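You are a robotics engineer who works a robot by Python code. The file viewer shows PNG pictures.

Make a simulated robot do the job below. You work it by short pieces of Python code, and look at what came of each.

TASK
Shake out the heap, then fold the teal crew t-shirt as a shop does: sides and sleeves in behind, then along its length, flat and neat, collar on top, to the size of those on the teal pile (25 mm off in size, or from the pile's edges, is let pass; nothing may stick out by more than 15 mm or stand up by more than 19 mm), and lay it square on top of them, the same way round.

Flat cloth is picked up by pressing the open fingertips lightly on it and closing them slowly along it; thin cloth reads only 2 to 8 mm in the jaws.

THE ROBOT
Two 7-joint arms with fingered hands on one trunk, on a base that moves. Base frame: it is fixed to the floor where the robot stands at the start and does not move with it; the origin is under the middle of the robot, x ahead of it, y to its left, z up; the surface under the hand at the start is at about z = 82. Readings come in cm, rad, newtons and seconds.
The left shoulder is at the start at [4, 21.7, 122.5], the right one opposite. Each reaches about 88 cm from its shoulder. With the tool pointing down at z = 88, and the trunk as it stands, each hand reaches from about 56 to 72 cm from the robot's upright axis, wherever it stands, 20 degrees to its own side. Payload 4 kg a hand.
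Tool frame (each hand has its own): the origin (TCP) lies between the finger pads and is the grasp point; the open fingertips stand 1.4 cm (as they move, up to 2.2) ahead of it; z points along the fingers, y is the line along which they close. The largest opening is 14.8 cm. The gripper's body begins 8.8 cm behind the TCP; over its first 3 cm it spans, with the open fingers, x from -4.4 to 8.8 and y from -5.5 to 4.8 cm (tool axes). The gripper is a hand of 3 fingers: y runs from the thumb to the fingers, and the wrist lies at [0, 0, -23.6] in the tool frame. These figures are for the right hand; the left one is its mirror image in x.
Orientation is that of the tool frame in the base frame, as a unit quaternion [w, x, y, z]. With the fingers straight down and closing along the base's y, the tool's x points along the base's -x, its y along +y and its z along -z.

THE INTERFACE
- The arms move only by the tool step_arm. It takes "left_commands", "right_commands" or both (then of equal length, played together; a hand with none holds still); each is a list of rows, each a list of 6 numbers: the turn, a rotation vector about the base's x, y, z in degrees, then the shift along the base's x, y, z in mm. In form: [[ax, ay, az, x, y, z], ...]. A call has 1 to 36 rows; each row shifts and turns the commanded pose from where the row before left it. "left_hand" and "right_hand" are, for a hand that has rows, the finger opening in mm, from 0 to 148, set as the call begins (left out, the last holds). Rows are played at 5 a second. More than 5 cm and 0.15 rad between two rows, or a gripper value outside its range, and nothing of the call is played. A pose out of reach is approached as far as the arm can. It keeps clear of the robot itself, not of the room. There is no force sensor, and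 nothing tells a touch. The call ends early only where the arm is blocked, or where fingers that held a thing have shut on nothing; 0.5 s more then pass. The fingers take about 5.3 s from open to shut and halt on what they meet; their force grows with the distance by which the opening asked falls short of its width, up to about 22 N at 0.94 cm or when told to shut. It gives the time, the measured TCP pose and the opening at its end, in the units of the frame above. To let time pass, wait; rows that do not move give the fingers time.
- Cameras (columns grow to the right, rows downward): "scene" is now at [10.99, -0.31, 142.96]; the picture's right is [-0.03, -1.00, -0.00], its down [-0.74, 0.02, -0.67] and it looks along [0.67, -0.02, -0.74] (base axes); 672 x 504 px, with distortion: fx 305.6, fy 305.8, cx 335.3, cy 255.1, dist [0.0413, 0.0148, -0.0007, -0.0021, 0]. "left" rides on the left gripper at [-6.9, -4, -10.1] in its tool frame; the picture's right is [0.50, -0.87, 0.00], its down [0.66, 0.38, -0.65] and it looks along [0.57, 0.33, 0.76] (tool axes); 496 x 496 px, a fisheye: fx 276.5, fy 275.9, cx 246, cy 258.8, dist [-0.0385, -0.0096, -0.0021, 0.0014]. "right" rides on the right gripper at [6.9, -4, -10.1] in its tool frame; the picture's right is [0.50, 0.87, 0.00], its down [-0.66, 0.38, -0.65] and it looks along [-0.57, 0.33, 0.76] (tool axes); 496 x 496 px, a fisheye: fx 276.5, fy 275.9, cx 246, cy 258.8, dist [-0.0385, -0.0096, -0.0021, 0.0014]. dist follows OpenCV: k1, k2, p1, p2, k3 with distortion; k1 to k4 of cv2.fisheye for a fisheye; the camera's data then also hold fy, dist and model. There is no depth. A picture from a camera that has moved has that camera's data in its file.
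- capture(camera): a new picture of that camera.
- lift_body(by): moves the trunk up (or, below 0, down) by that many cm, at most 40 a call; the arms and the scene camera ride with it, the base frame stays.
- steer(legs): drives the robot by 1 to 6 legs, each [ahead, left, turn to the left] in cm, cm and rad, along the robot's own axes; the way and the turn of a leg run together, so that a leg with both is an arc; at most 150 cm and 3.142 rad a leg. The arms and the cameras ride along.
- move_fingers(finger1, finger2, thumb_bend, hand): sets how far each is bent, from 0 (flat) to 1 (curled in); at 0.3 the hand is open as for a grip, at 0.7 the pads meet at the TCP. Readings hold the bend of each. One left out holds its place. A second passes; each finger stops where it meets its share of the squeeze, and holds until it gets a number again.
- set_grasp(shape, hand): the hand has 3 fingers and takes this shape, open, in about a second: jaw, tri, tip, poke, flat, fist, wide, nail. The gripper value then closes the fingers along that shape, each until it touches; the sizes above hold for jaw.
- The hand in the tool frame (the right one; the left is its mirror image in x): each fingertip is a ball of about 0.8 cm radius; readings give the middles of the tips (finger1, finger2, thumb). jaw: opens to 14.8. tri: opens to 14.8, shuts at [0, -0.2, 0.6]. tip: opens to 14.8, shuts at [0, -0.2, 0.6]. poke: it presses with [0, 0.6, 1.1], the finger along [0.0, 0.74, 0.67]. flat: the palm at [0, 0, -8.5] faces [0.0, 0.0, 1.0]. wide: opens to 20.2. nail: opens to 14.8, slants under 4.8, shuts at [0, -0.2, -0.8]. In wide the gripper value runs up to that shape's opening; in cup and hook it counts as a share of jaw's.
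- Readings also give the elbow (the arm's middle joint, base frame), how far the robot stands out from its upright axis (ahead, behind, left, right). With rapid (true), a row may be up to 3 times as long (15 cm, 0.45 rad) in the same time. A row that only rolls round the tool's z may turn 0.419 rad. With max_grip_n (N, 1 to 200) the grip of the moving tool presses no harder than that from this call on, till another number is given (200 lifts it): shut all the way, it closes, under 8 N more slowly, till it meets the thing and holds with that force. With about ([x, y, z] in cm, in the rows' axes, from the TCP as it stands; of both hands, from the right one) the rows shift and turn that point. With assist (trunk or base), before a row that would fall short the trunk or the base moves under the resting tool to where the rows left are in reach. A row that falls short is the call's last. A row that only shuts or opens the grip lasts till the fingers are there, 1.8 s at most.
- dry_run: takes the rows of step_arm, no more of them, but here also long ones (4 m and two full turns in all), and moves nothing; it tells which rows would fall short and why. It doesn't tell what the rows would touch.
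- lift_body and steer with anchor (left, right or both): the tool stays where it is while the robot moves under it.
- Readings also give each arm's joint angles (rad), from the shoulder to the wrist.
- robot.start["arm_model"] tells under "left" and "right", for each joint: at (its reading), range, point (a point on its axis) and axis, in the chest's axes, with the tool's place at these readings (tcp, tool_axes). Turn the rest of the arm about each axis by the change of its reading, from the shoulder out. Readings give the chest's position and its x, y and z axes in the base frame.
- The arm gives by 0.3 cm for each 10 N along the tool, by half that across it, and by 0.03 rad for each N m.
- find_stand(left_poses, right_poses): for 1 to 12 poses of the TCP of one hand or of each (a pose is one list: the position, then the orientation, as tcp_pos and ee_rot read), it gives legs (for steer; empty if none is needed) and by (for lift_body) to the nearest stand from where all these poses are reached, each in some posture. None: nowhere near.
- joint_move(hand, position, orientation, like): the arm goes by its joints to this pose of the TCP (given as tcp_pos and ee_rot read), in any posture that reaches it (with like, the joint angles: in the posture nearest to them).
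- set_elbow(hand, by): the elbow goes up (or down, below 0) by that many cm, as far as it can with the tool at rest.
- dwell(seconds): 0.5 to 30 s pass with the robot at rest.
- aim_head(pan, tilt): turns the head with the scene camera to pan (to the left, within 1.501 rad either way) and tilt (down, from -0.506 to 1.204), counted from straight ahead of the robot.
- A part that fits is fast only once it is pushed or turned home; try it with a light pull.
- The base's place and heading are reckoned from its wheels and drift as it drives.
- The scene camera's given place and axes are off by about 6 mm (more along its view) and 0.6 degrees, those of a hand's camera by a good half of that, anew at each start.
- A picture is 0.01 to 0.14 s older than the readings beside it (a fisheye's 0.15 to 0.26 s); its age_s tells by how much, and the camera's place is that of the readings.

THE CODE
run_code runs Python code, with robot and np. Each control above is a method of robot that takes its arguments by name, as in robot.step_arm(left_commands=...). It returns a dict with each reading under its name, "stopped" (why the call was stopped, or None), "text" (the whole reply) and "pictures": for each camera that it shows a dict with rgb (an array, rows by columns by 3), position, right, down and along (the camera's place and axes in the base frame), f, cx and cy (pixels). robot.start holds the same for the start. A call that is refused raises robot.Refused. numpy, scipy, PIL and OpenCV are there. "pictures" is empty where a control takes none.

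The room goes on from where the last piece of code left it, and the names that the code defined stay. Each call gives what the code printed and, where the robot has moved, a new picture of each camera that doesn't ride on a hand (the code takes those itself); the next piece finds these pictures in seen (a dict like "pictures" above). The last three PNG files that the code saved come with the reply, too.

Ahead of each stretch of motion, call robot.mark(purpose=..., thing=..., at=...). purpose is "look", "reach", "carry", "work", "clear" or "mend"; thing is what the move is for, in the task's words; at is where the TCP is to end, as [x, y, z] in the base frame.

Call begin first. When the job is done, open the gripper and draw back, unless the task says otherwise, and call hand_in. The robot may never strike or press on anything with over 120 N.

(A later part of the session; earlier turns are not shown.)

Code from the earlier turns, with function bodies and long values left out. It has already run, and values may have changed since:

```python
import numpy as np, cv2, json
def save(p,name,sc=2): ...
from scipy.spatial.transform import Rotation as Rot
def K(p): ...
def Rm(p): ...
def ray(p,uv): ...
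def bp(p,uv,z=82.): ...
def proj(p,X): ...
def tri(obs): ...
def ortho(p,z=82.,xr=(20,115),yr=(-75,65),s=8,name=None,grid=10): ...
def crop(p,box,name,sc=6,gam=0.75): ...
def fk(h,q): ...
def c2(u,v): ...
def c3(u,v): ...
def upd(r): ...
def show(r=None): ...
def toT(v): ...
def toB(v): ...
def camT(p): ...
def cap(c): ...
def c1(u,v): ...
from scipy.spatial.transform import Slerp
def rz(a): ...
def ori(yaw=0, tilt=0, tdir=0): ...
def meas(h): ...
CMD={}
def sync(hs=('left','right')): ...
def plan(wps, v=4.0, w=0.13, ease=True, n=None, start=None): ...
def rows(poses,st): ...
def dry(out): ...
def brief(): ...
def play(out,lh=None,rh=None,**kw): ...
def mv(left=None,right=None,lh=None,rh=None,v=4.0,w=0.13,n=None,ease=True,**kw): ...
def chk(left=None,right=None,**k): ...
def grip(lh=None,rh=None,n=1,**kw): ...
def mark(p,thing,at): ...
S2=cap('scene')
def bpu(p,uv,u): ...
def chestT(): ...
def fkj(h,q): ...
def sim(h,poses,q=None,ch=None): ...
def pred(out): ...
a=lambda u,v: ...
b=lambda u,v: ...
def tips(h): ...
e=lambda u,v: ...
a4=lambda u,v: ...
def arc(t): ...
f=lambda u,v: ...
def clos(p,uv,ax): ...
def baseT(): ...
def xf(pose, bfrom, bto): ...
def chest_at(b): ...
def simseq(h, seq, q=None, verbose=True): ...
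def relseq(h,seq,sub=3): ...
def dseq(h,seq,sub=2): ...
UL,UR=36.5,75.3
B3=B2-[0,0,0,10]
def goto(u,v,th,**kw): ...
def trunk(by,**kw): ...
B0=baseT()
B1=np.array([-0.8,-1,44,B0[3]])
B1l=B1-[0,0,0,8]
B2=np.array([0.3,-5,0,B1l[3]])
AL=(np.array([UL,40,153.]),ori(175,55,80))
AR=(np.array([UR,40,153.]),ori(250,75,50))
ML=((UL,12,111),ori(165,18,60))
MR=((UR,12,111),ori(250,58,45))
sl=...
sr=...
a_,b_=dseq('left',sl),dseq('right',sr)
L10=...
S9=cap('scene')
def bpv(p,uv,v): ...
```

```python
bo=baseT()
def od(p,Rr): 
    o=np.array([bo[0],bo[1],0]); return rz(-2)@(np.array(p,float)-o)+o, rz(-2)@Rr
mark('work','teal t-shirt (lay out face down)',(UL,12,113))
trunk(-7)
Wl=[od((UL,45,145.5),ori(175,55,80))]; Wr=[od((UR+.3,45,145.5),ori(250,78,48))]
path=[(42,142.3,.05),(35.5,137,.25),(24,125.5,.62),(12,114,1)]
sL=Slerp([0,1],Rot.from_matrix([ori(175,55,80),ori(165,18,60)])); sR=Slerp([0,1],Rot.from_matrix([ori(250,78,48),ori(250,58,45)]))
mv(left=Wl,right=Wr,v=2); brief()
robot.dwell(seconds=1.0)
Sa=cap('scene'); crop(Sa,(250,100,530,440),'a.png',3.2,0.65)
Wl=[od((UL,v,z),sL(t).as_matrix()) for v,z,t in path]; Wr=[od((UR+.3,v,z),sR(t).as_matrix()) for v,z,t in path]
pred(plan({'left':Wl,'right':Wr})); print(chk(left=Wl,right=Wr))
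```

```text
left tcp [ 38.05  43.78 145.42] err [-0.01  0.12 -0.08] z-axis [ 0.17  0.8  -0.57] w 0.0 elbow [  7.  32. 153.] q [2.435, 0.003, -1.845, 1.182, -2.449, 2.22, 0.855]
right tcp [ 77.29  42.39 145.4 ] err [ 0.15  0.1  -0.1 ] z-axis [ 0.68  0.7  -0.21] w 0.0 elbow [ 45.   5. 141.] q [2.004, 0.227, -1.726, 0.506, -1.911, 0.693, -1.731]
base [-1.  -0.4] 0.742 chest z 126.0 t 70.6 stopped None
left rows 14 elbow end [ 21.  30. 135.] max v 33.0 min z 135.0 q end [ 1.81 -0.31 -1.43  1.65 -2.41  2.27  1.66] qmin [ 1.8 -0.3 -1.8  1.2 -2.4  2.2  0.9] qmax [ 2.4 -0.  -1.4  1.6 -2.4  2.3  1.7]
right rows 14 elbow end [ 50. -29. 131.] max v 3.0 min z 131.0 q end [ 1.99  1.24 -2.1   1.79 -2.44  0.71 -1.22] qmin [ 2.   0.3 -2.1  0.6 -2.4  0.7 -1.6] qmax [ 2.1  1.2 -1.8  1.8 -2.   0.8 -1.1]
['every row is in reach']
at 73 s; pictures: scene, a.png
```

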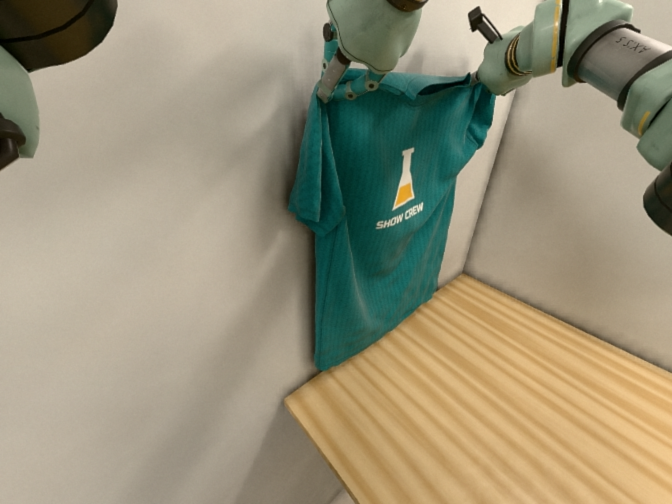

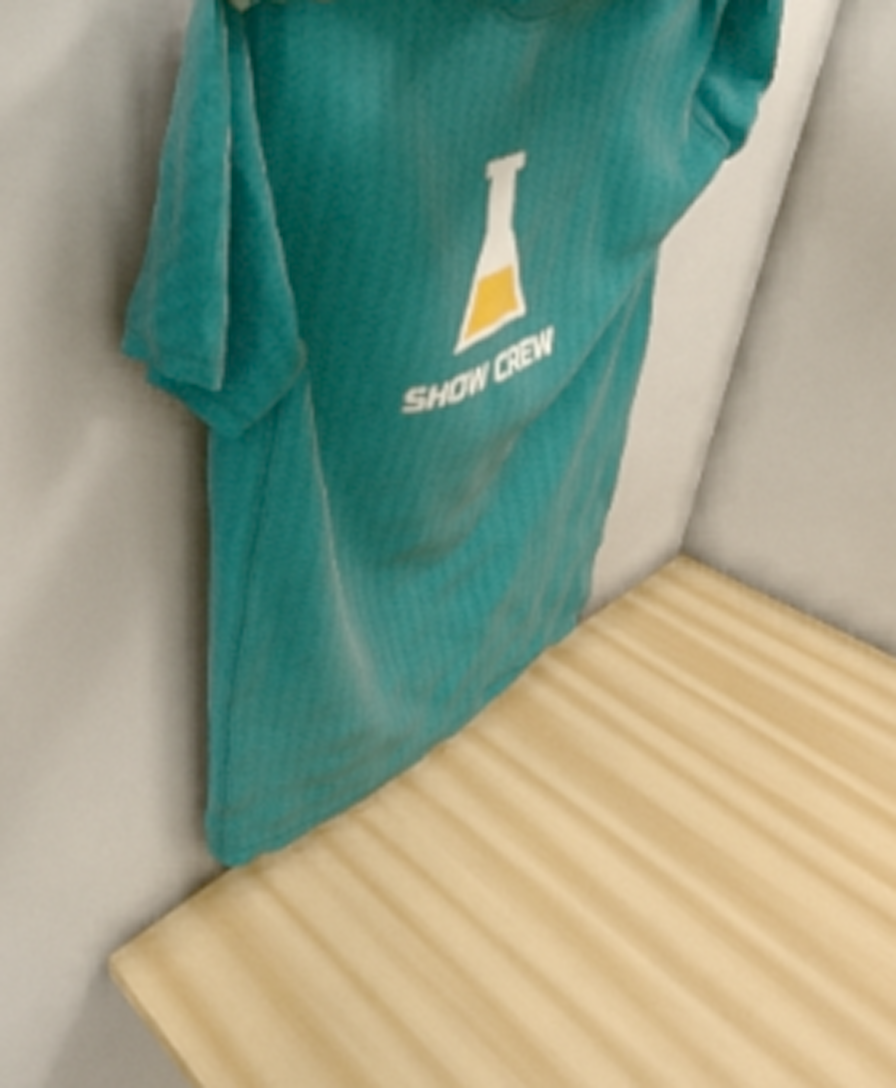

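```python
brief()
Sa=cap('scene'); La=cap('left'); Ra=cap('right')
crop(Sa,(270,250,490,420),'a.png',5,0.65); crop(La,(0,130,330,460),'l.png',3,0.6); crop(Ra,(0,130,330,460),'r.png',3,0.7)
for v in (42,44,46): print(v,bpv(Sa,[[322,371],[380,340],[431,297]],v).round(1).tolist())
print(bp(Sa,[[284,401],[463,273]],82).round(1))
```

```text
left tcp [ 38.05  43.78 145.42] err [-0.01  0.12 -0.08] z-axis [ 0.17  0.8  -0.57] w 0.0 elbow [  7.  32. 153.] q [2.435, 0.003, -1.845, 1.182, -2.449, 2.22, 0.855]
right tcp [ 77.29  42.39 145.4 ] err [ 0.15  0.1  -0.1 ] z-axis [ 0.68  0.7  -0.21] w 0.0 elbow [ 45.   5. 141.] q [2.004, 0.227, -1.726, 0.506, -1.911, 0.693, -1.731]
base [-1.  -0.4] 0.742 chest z 126.0 t 70.6 stopped None
42 [[33.8, 42.0, 93.5], [52.9, 42.0, 89.0], [75.2, 42.0, 91.0]]
44 [[35.4, 44.0, 90.2], [55.6, 44.0, 85.5], [79.2, 44.0, 87.5]]
46 [[36.9, 46.0, 86.9], [58.3, 46.0, 82.0], [83.2, 46.0, 84.1]]
[[ 27.5  48.6  82. ]
 [106.8  47.3  82. ]]
at 73 s; pictures: a.png, l.png, r.png
```

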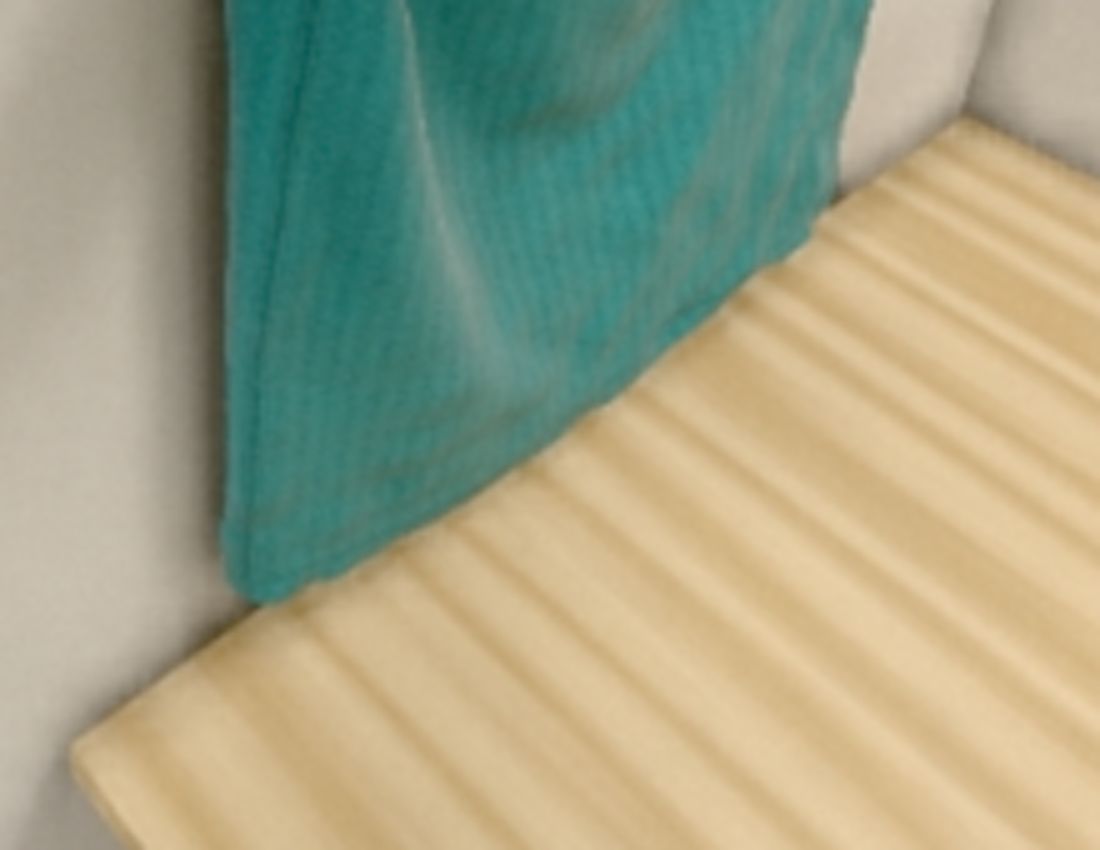

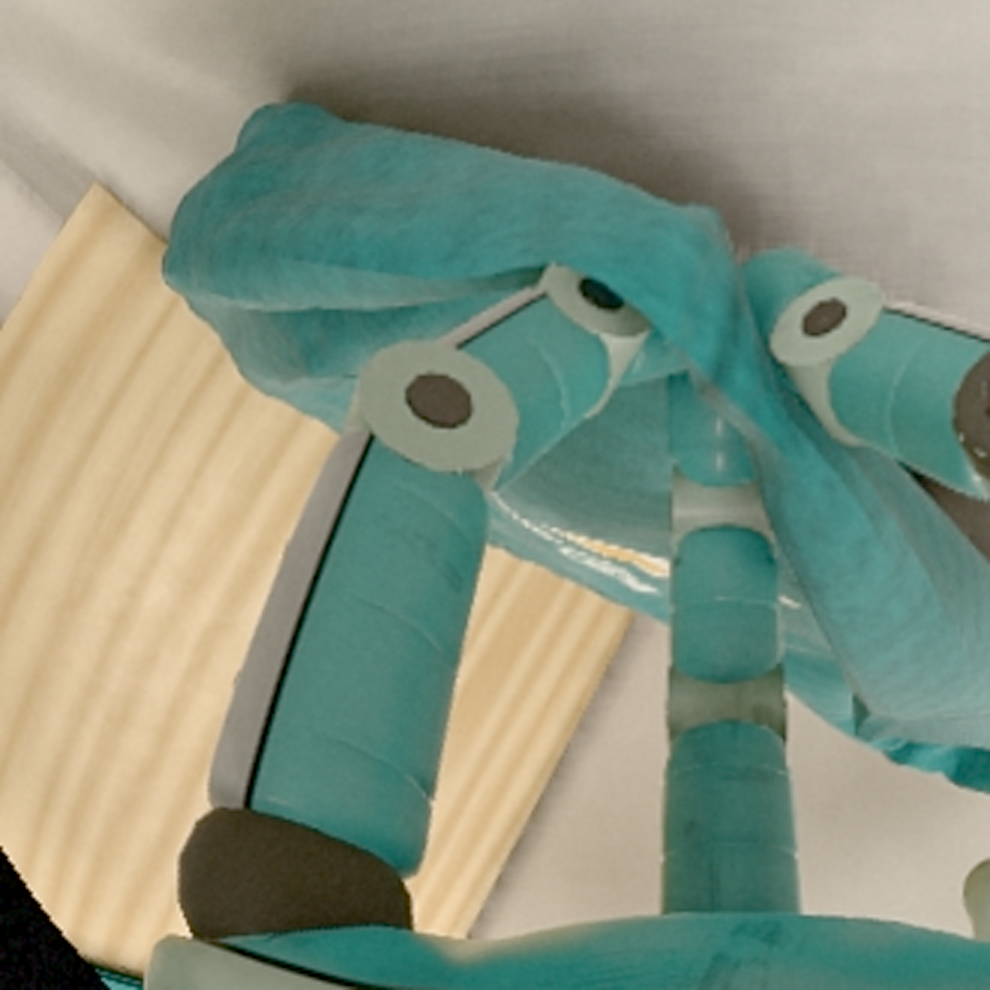

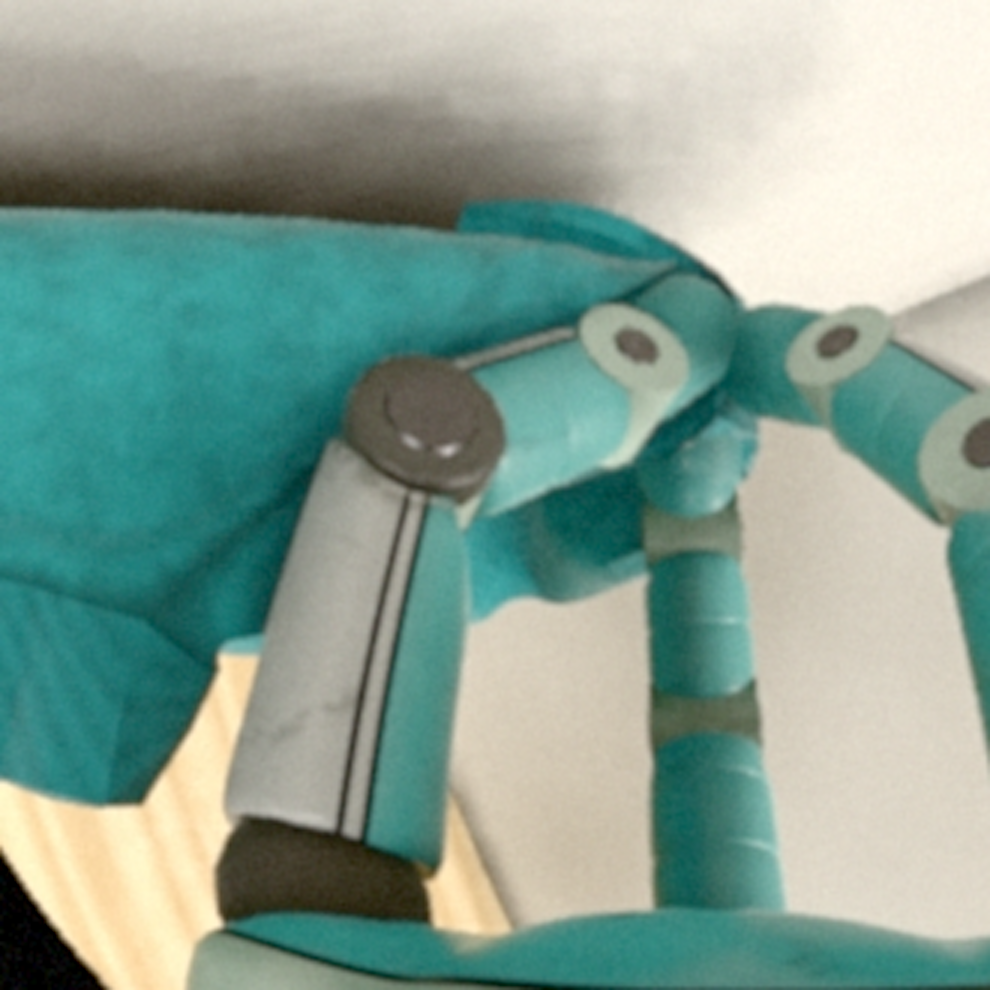

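```python
path=[(44.7,142.8,.02),(42,140,.08),(35.5,135,.27),(24,124.5,.63),(12,113.5,1)]
Wl=[od((UL,v,z),sL(t).as_matrix()) for v,z,t in path]; Wr=[od((UR+.3,v,z),sR(t).as_matrix()) for v,z,t in path]
mark('work','teal t-shirt (lay out face down)',Wl[-1][0])
mv(left=Wl,right=Wr,v=3); brief()
Sb=cap('scene'); save(Sb,'s.png'); Lb=cap('left'); Rb=cap('right'); crop(Lb,(0,0,496,496),'l.png',2,0.7); crop(Rb,(0,0,496,496),'r.png',2,0.8)
```

```text
left tcp [ 36.73  10.8  113.45] err [-0.18  0.12 -0.05] z-axis [ 0.17  0.27 -0.95] w 0.0 elbow [ 21.  30. 135.] q [1.819, -0.304, -1.443, 1.688, -2.396, 2.257, 1.693]
right tcp [ 75.76   9.32 113.39] err [-0.23  0.01 -0.11] z-axis [ 0.62  0.58 -0.53] w 0.0 elbow [ 50. -30. 130.] q [1.955, 1.258, -2.054, 1.824, -2.475, 0.745, -1.22]
base [-1.  -0.4] 0.742 chest z 125.97 t 78.2 stopped None
at 80 s; pictures: scene, s.png, l.png, r.png
```

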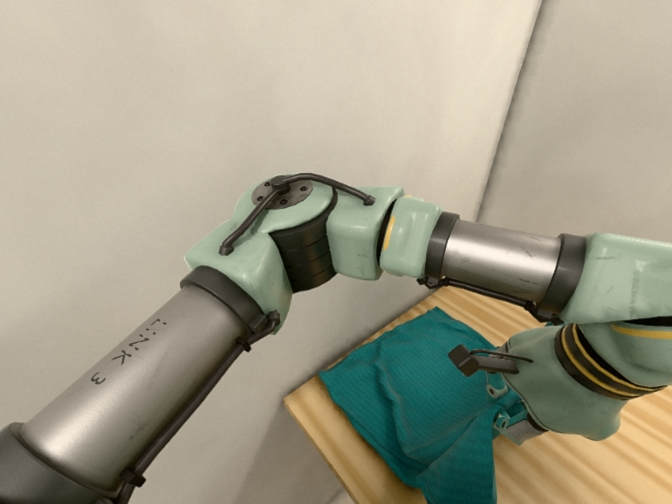

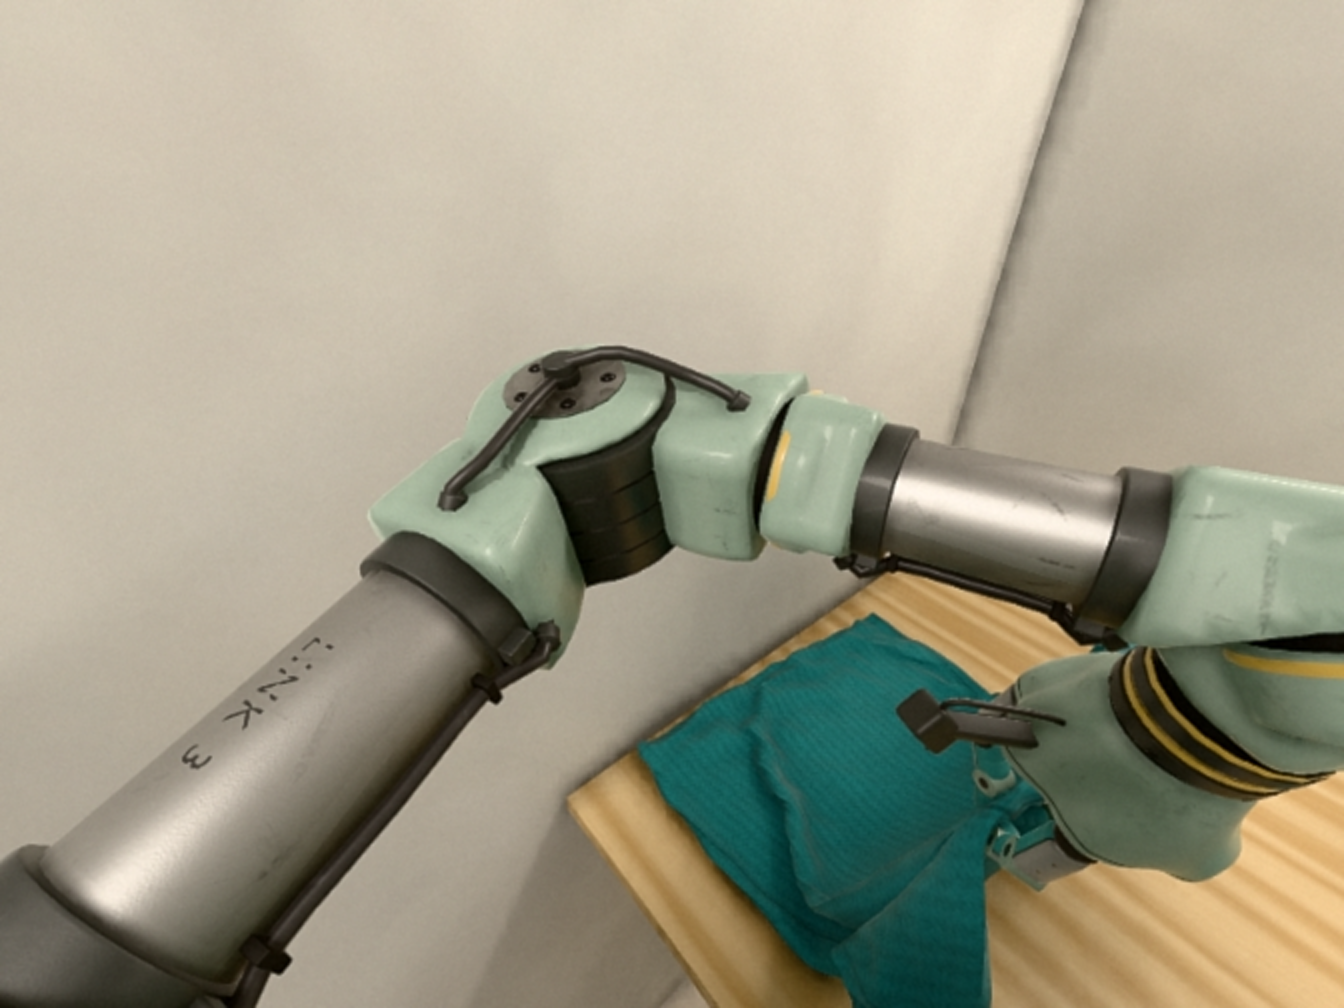

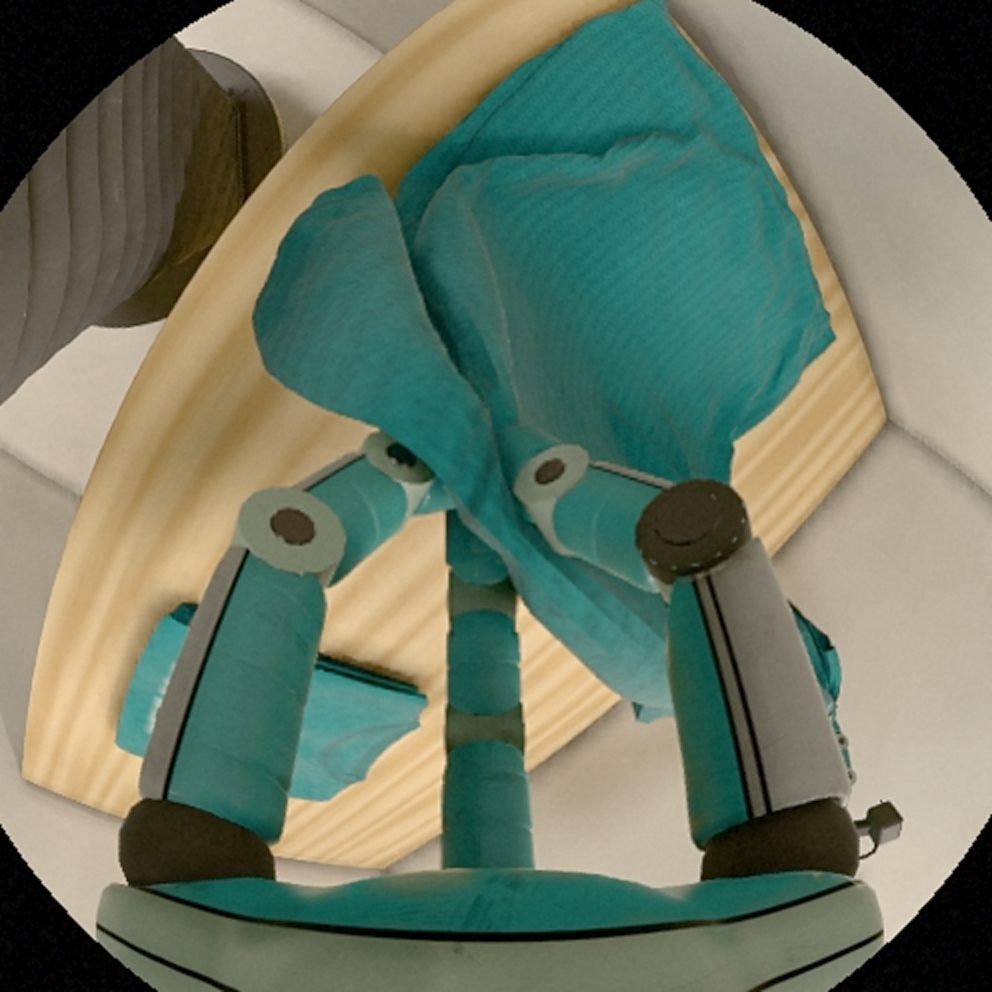

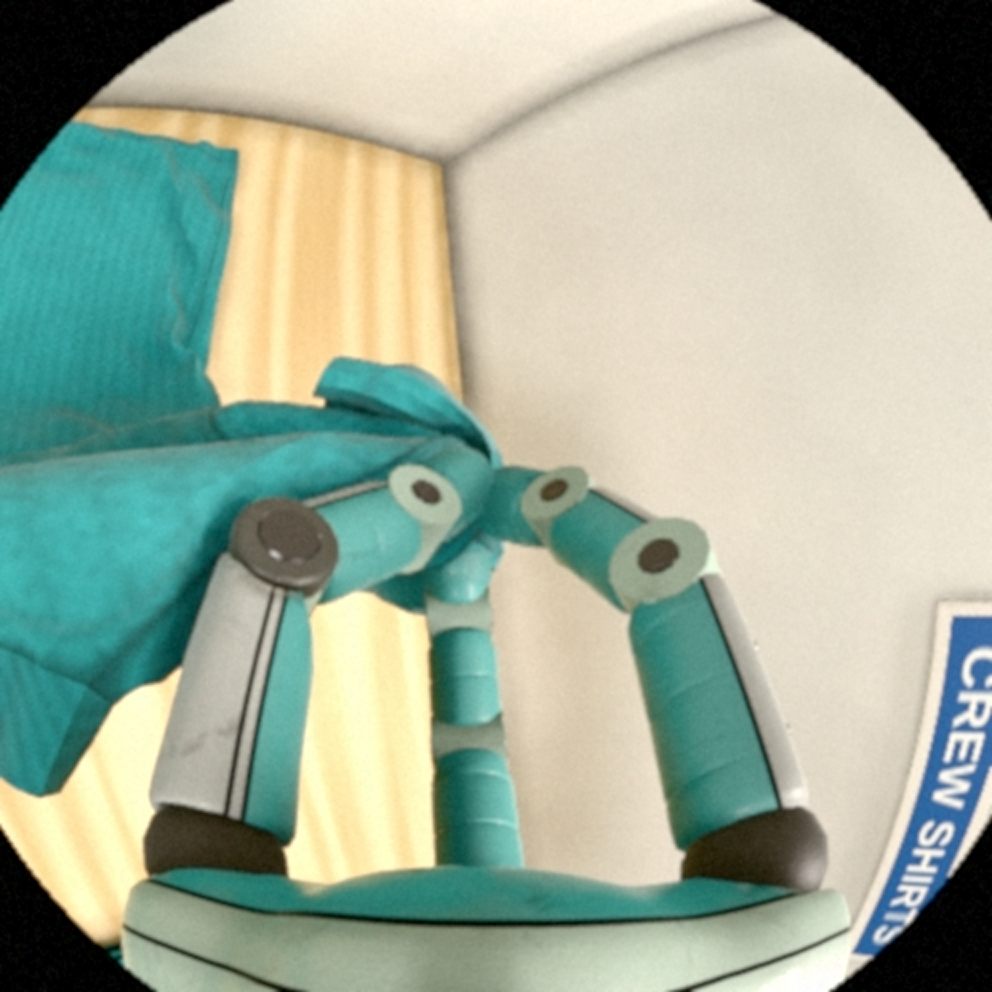

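```python
print(bp(Sb,[[319,373],[436,307]],82.3).round(1))
B1=baseT(); B2=np.array([0.0,-5,0,B1[3]])
sl=[(CMD['left'],B2),(((UL,-16,86),ori(160,5,0)),B2)]; sr=[(CMD['right'],B2),(((UR,-16,86),ori(250,38,15)),B2)]
simseq('left',sl); simseq('right',sr); a_,b_=dseq('left',sl,4),dseq('right',sr,4); print(a_,b_)
if 'every' in a_ and 'every' in b_:
    goto(*B2[:3],anchor='both'); brief()
    upd(robot.aim_head(pan=0.15,tilt=0.9))
    Sc=cap('scene'); save(Sc,'s.png'); Lc=cap('left'); crop(Lc,(0,0,496,496),'l.png',2,0.7)
```

```text
[[38.2 48.7 82.3]
 [82.3 42.9 82.3]]
left [ 37.  11. 114.] [  0.  -5.   0. 126.] elbow [ 36.  32. 133.] maxv 32 q [ 1.77  0.54 -1.42  2.3  -2.38  2.51  2.04] err 0.0
left [ 36. -16.  86.] [  0.  -5.   0. 126.] elbow [ 36.  12. 109.] maxv 30 q [ 1.08 -0.03 -1.58  1.71 -2.81  2.02  2.27] err 0.0
right [ 76.   9. 114.] [  0.  -5.   0. 126.] elbow [ 40. -22. 129.] maxv -22 q [ 1.66 -0.06 -1.84  0.78 -1.56  0.51 -2.  ] err 0.0
right [ 75. -16.  86.] [  0.  -5.   0. 126.] elbow [ 40. -31. 119.] maxv -24 q [ 1.42  0.15 -2.22  0.8  -1.81  0.47 -1.92] err 0.0
every row is in reach right hand would fall short: row 4, 5, 6, 7, 8 (row 4: the arm would meet the other arm; short by 10.6 cm and 0.122 rad; another posture of the arm reaches the last pose;
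at 83 s; pictures: scene
```

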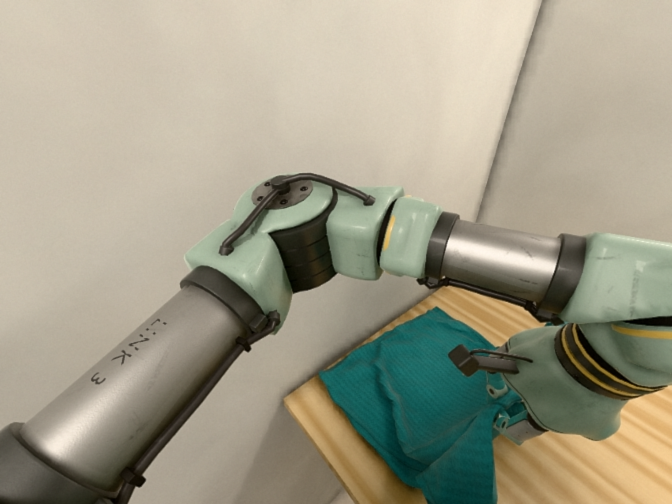

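```python
def dboth(sl,sr,sub=4):
    return robot.dry_run(left_commands=rows(relseq('left',sl,sub),CMD['left']),right_commands=rows(relseq('right',sr,sub),CMD['right']))['text'].split('\nleft fing')[0]
for vb in (-5,-8):
  for ve in (-16,-22):
    B2=np.array([0.0,vb,0,B1[3]])
    sl=[(CMD['left'],B2),(((UL,ve,87),ori(160,8,-70)),B2)]; sr=[(CMD['right'],B2),(((UR,ve,87),ori(250,38,15)),B2)]
    print(vb,ve,dboth(sl,sr))
```

```text
-5 -16 every row is in reach
-5 -22 every row is in reach
-8 -16 every row is in reach
-8 -22 every row is in reach
at 83 s; pictures: scene
```

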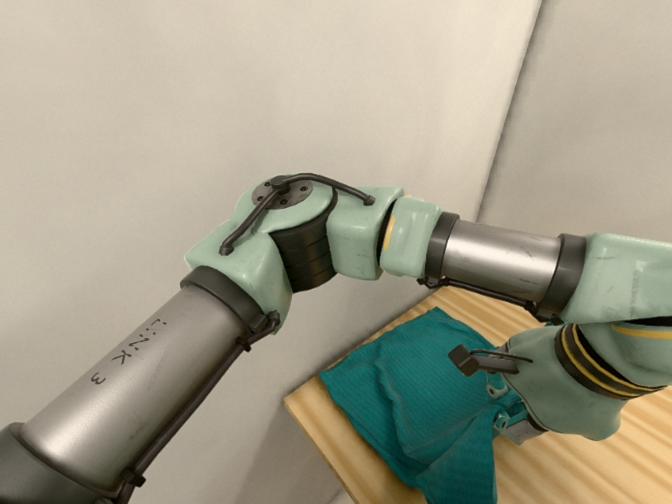

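```python
mark('work','teal t-shirt (lay out face down)',(UL,-16,86))
goto(0.0,-5,0,anchor='both'); brief()
upd(robot.aim_head(pan=0.15,tilt=0.9))
Sc=cap('scene'); save(Sc,'s.png'); Lc=cap('left'); crop(Lc,(0,0,496,496),'l.png',2,0.7)
ortho(Sc,82,xr=(20,110),yr=(-65,55),s=9,name='o.png');
```

```text
left tcp [ 36.39  11.68 113.37] err [0. 0. 0.] z-axis [ 0.16  0.27 -0.95] w 0.0 elbow [ 36.  33. 133.] q [1.761, 0.517, -1.389, 2.335, -2.395, 2.564, 2.059]
right tcp [ 75.62  10.97 113.45] err [0. 0. 0.] z-axis [ 0.61  0.59 -0.54] w 0.0 elbow [ 41. -23. 130.] q [1.7, -0.014, -1.874, 0.897, -1.662, 0.49, -1.829]
base [ 0.6 -5.4] 0.027 chest z 125.98 t 90.0 stopped None
at 92 s; pictures: scene, s.png, l.png, o.png
```

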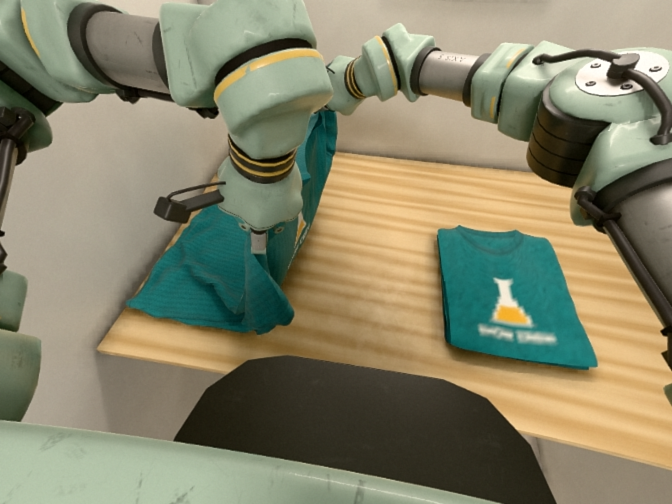

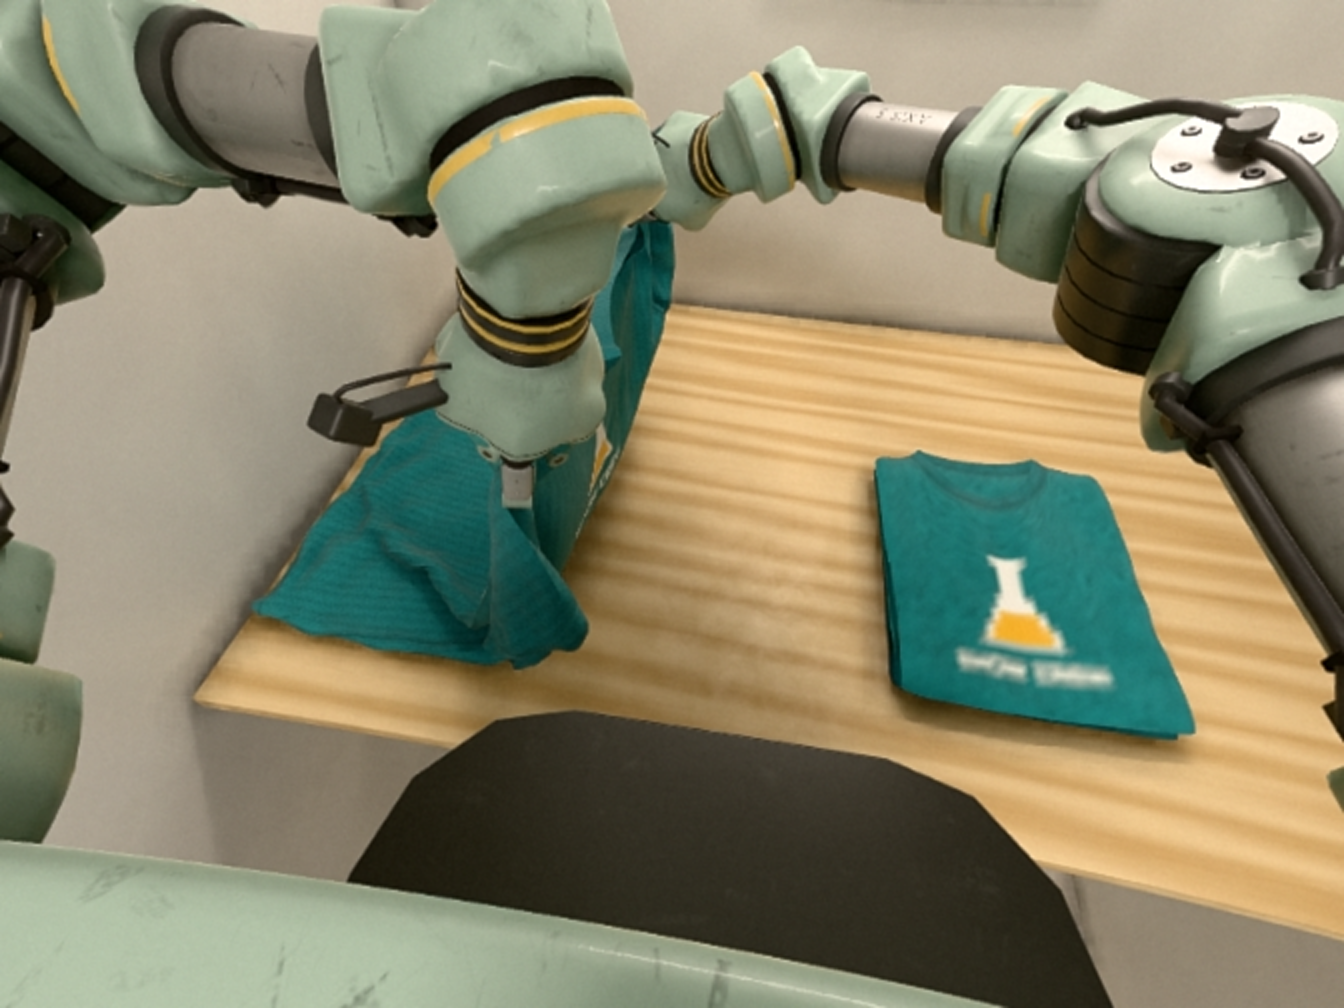

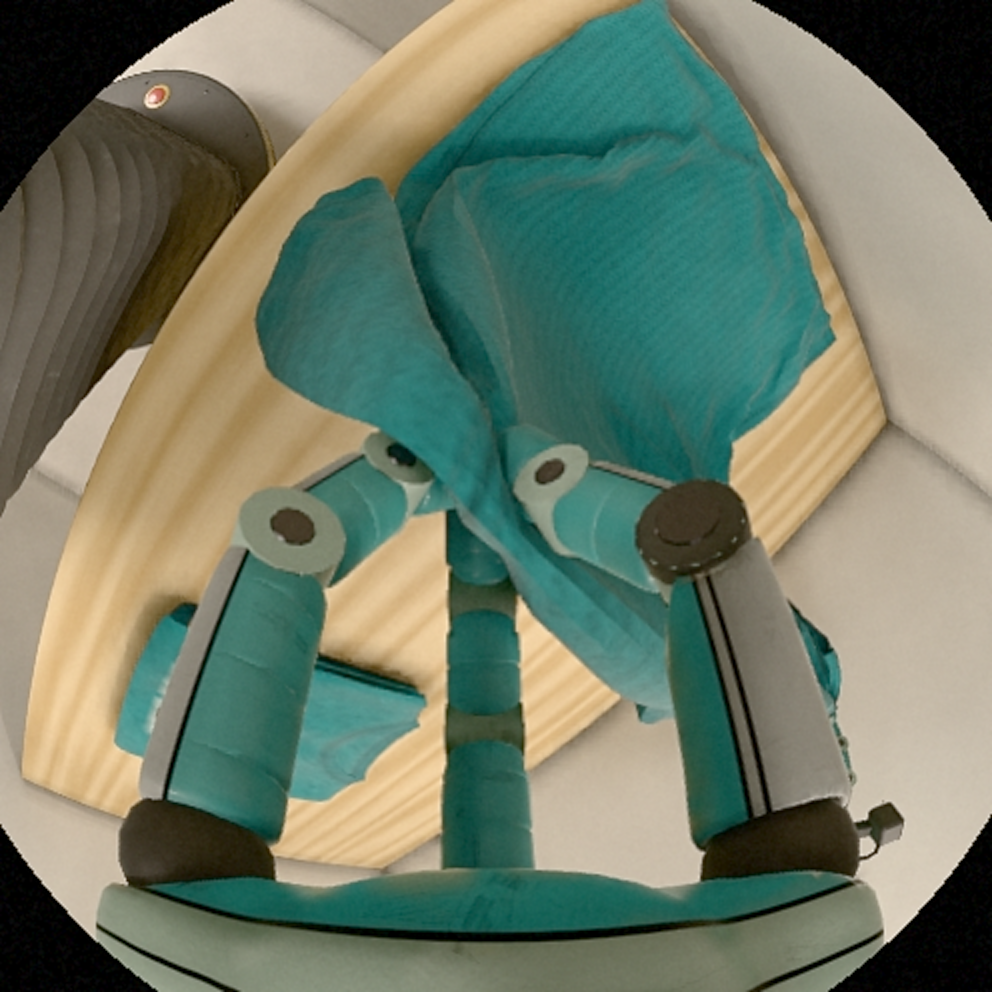

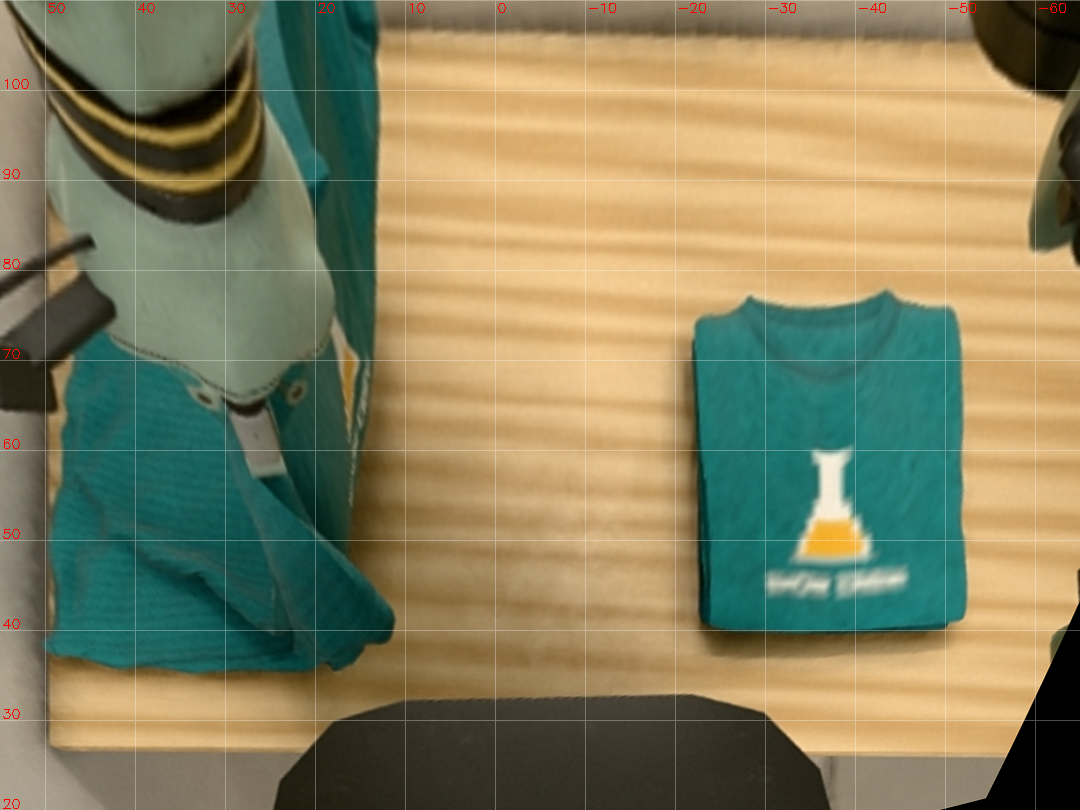

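```python
Wl=[((36.2,-2,101.5),ori(163,10,50)),((36,-14,91),ori(160,8,20))]; Wr=[((75.3,-1.5,101.5),ori(250,50,32)),((75,-12.5,91),ori(250,42,20))]
pred(plan({'left':Wl,'right':Wr}))
mv(left=Wl,right=Wr,v=3); brief()
Sd=cap('scene'); save(Sd,'s.png'); Ld=cap('left'); crop(Ld,(0,0,496,496),'l.png',2,0.7); Rd=cap('right'); crop(Rd,(0,0,496,496),'r.png',2,0.8)
```

```text
left rows 11 elbow end [ 38.  12. 113.] max v 32.0 min z 113.0 q end [ 1.2  -0.05 -1.59  1.83 -2.81  2.18  2.29] qmin [ 1.2 -0.1 -1.6  1.8 -2.8  2.2  2.1] qmax [ 1.7  0.5 -1.4  2.3 -2.4  2.5  2.3]
right rows 11 elbow end [ 41. -32. 123.] max v -23.0 min z 123.0 q end [ 1.54  0.23 -2.24  1.06 -2.11  0.45 -1.51] qmin [ 1.5 -0.  -2.2  0.9 -2.1  0.4 -1.9] qmax [ 1.7  0.2 -1.9  1.1 -1.6  0.5 -1.5]
left tcp [ 35.97 -14.26  90.97] err [-0.03 -0.26 -0.03] z-axis [ 0.13  0.05 -0.99] w 0.0 elbow [ 39.  12. 116.] q [1.306, -0.066, -1.698, 1.848, -2.63, 1.997, 2.471]
right tcp [ 74.89 -12.78  91.01] err [-0.11 -0.28  0.01] z-axis [ 0.63  0.23 -0.74] w 0.0 elbow [ 41. -34. 123.] q [1.524, 0.274, -2.155, 1.115, -2.222, 0.513, -1.511]
base [ 0.6 -5.4] 0.027 chest z 126.07 t 95.0 stopped None
at 96 s; pictures: scene, s.png, l.png, r.png
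```

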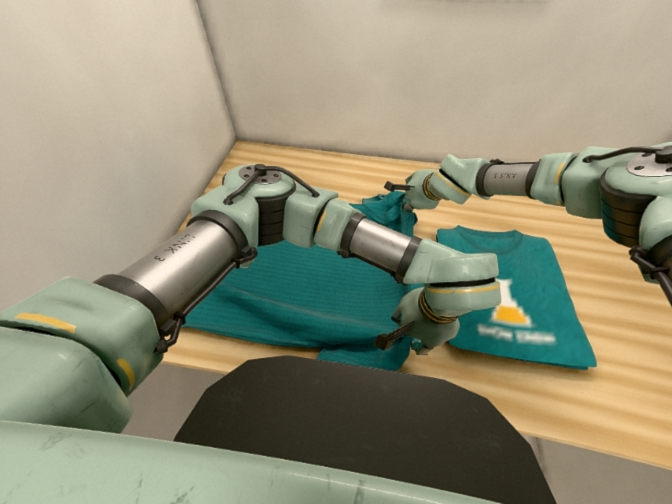

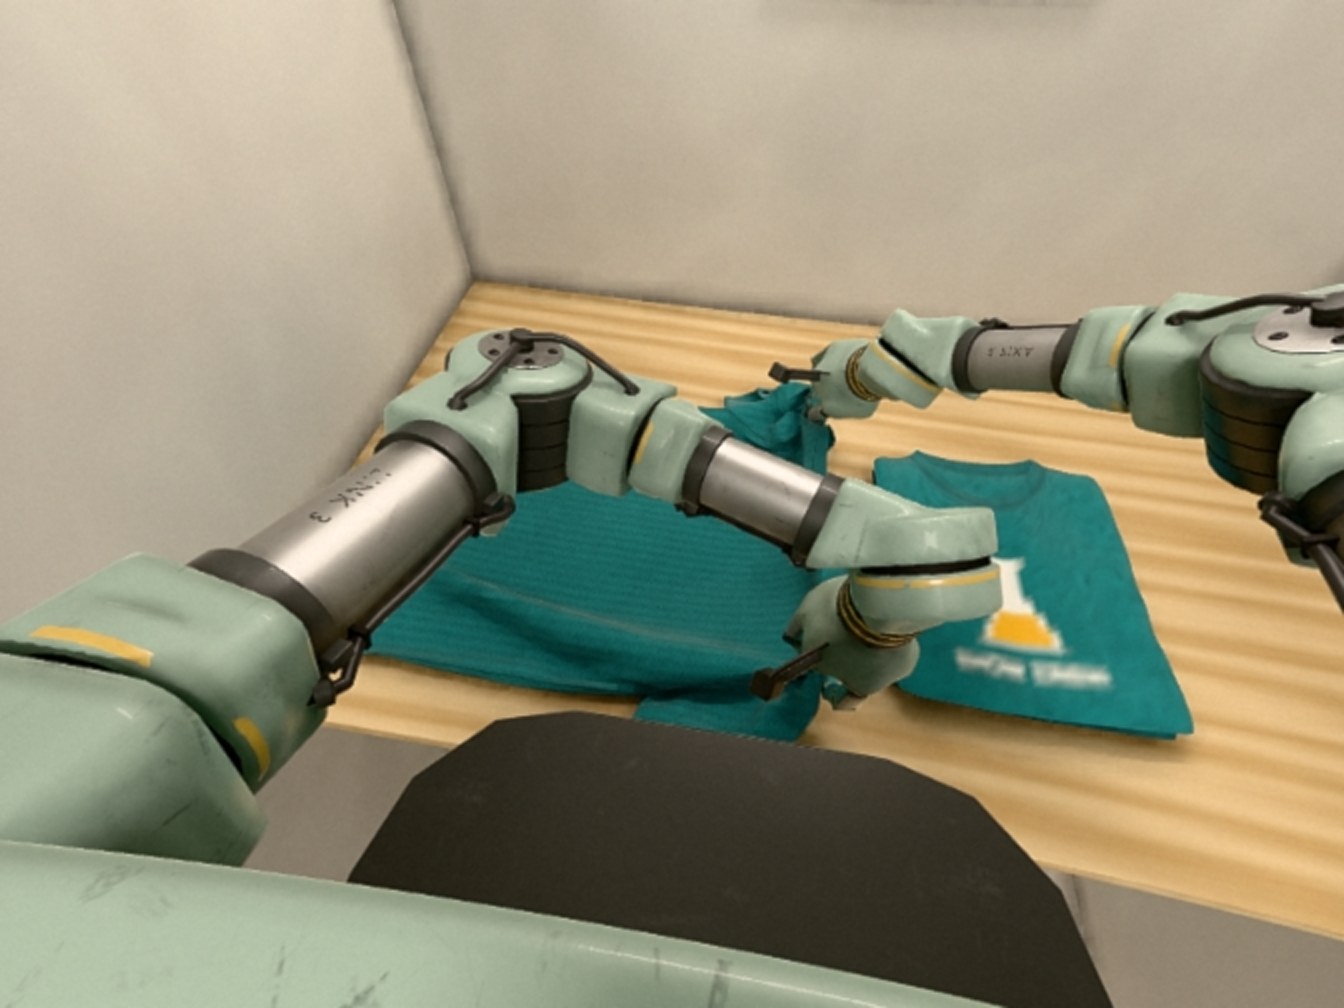

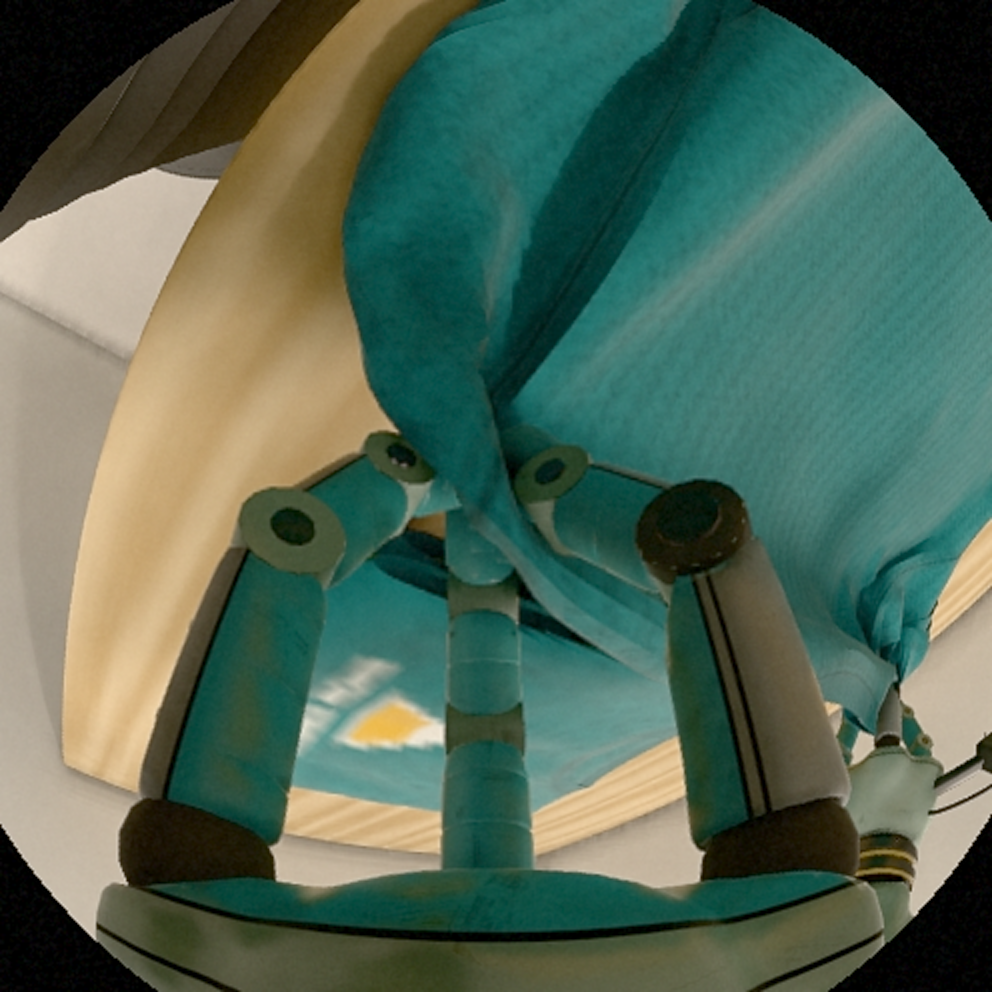

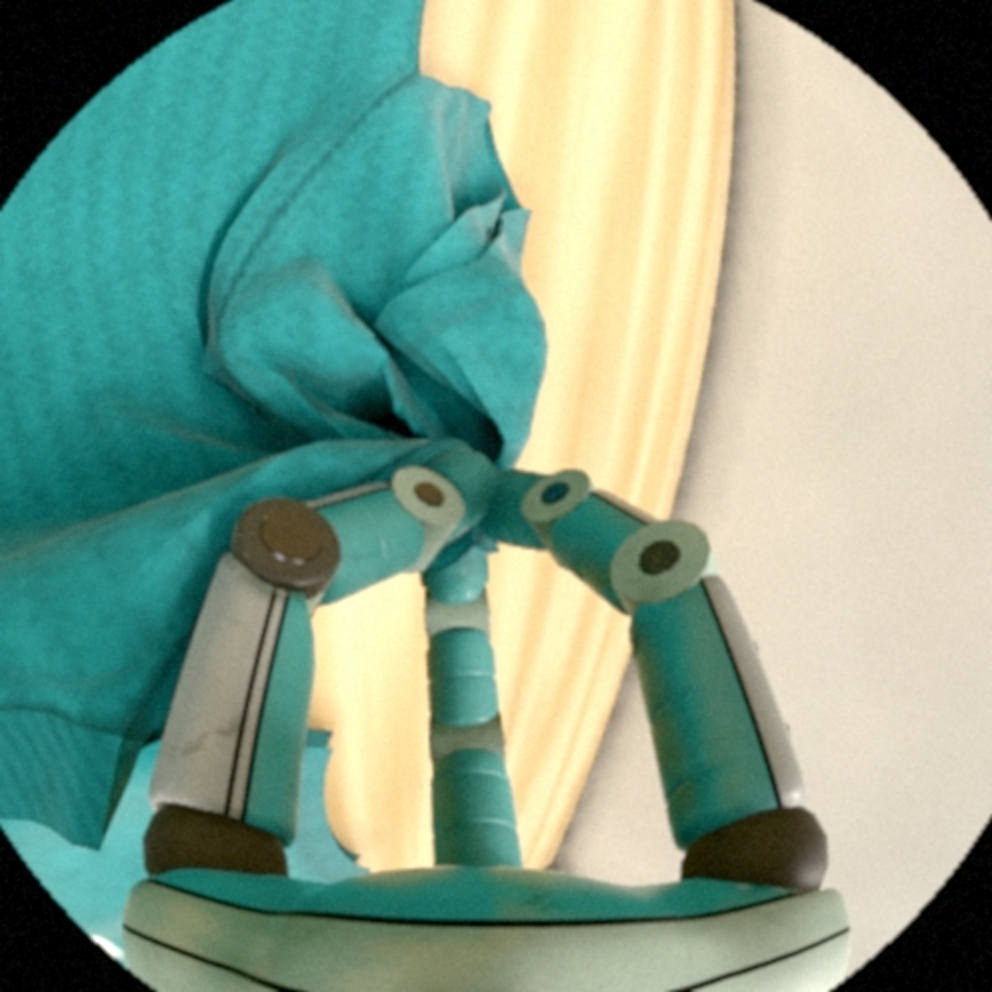

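```python
mv(left=[((35.8,-15.8,84.6),None)],right=[((76,-14.5,86),None)],v=2)
mark('clear','teal t-shirt',(40,15,108))
grip(lh=40,rh=45)
Wl=[((35.8,-16.5,92),None),((38,-8,103),ori(140)),((42,14,108),ori(100))]
Wr=[((73,-16,93),None),((63,-24,103),ori(220,25,10)),((50,-30,108),ori(180))]
pred(plan({'left':Wl,'right':Wr}))
mv(left=Wl[:1],right=Wr[:1],v=3); brief()
Le=cap('left'); crop(Le,(0,0,496,496),'l.png',2,0.7); Re=cap('right'); crop(Re,(0,0,496,496),'r.png',2,0.8)
```

```text
left rows 15 elbow end [ 31.  40. 132.] max v 40.0 min z 114.0 q end [ 1.78  0.76 -1.66  2.08 -2.01  1.87  0.87] qmin [ 1.2 -0.1 -1.8  1.7 -2.6  1.9  0.9] qmax [ 1.8  0.8 -1.5  2.1 -2.   2.   2.5]
right rows 15 elbow end [ 31. -49. 140.] max v -33.0 min z 119.0 q end [ 2.13  0.72 -2.24  1.79 -1.63  1.46 -1.11] qmin [ 1.4  0.2 -2.2  0.9 -2.3  0.4 -1.7] qmax [ 2.1  0.7 -2.2  1.8 -1.6  1.5 -1.1]
left tcp [ 35.81 -16.73  92.01] err [ 0.01 -0.23  0.01] z-axis [ 0.13  0.05 -0.99] w 4.13 elbow [ 39.   9. 118.] q [1.351, -0.136, -1.707, 1.787, -2.559, 1.96, 2.501]
right tcp [ 72.78 -16.31  92.99] err [-0.22 -0.31 -0.01] z-axis [ 0.63  0.23 -0.74] w 4.58 elbow [ 40. -38. 125.] q [1.578, 0.408, -2.136, 1.312, -2.347, 0.572, -1.45]
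base [ 0.6 -5.4] 0.027 chest z 125.96 t 102.1 stopped None
at 102 s; pictures: scene, l.png, r.png
```

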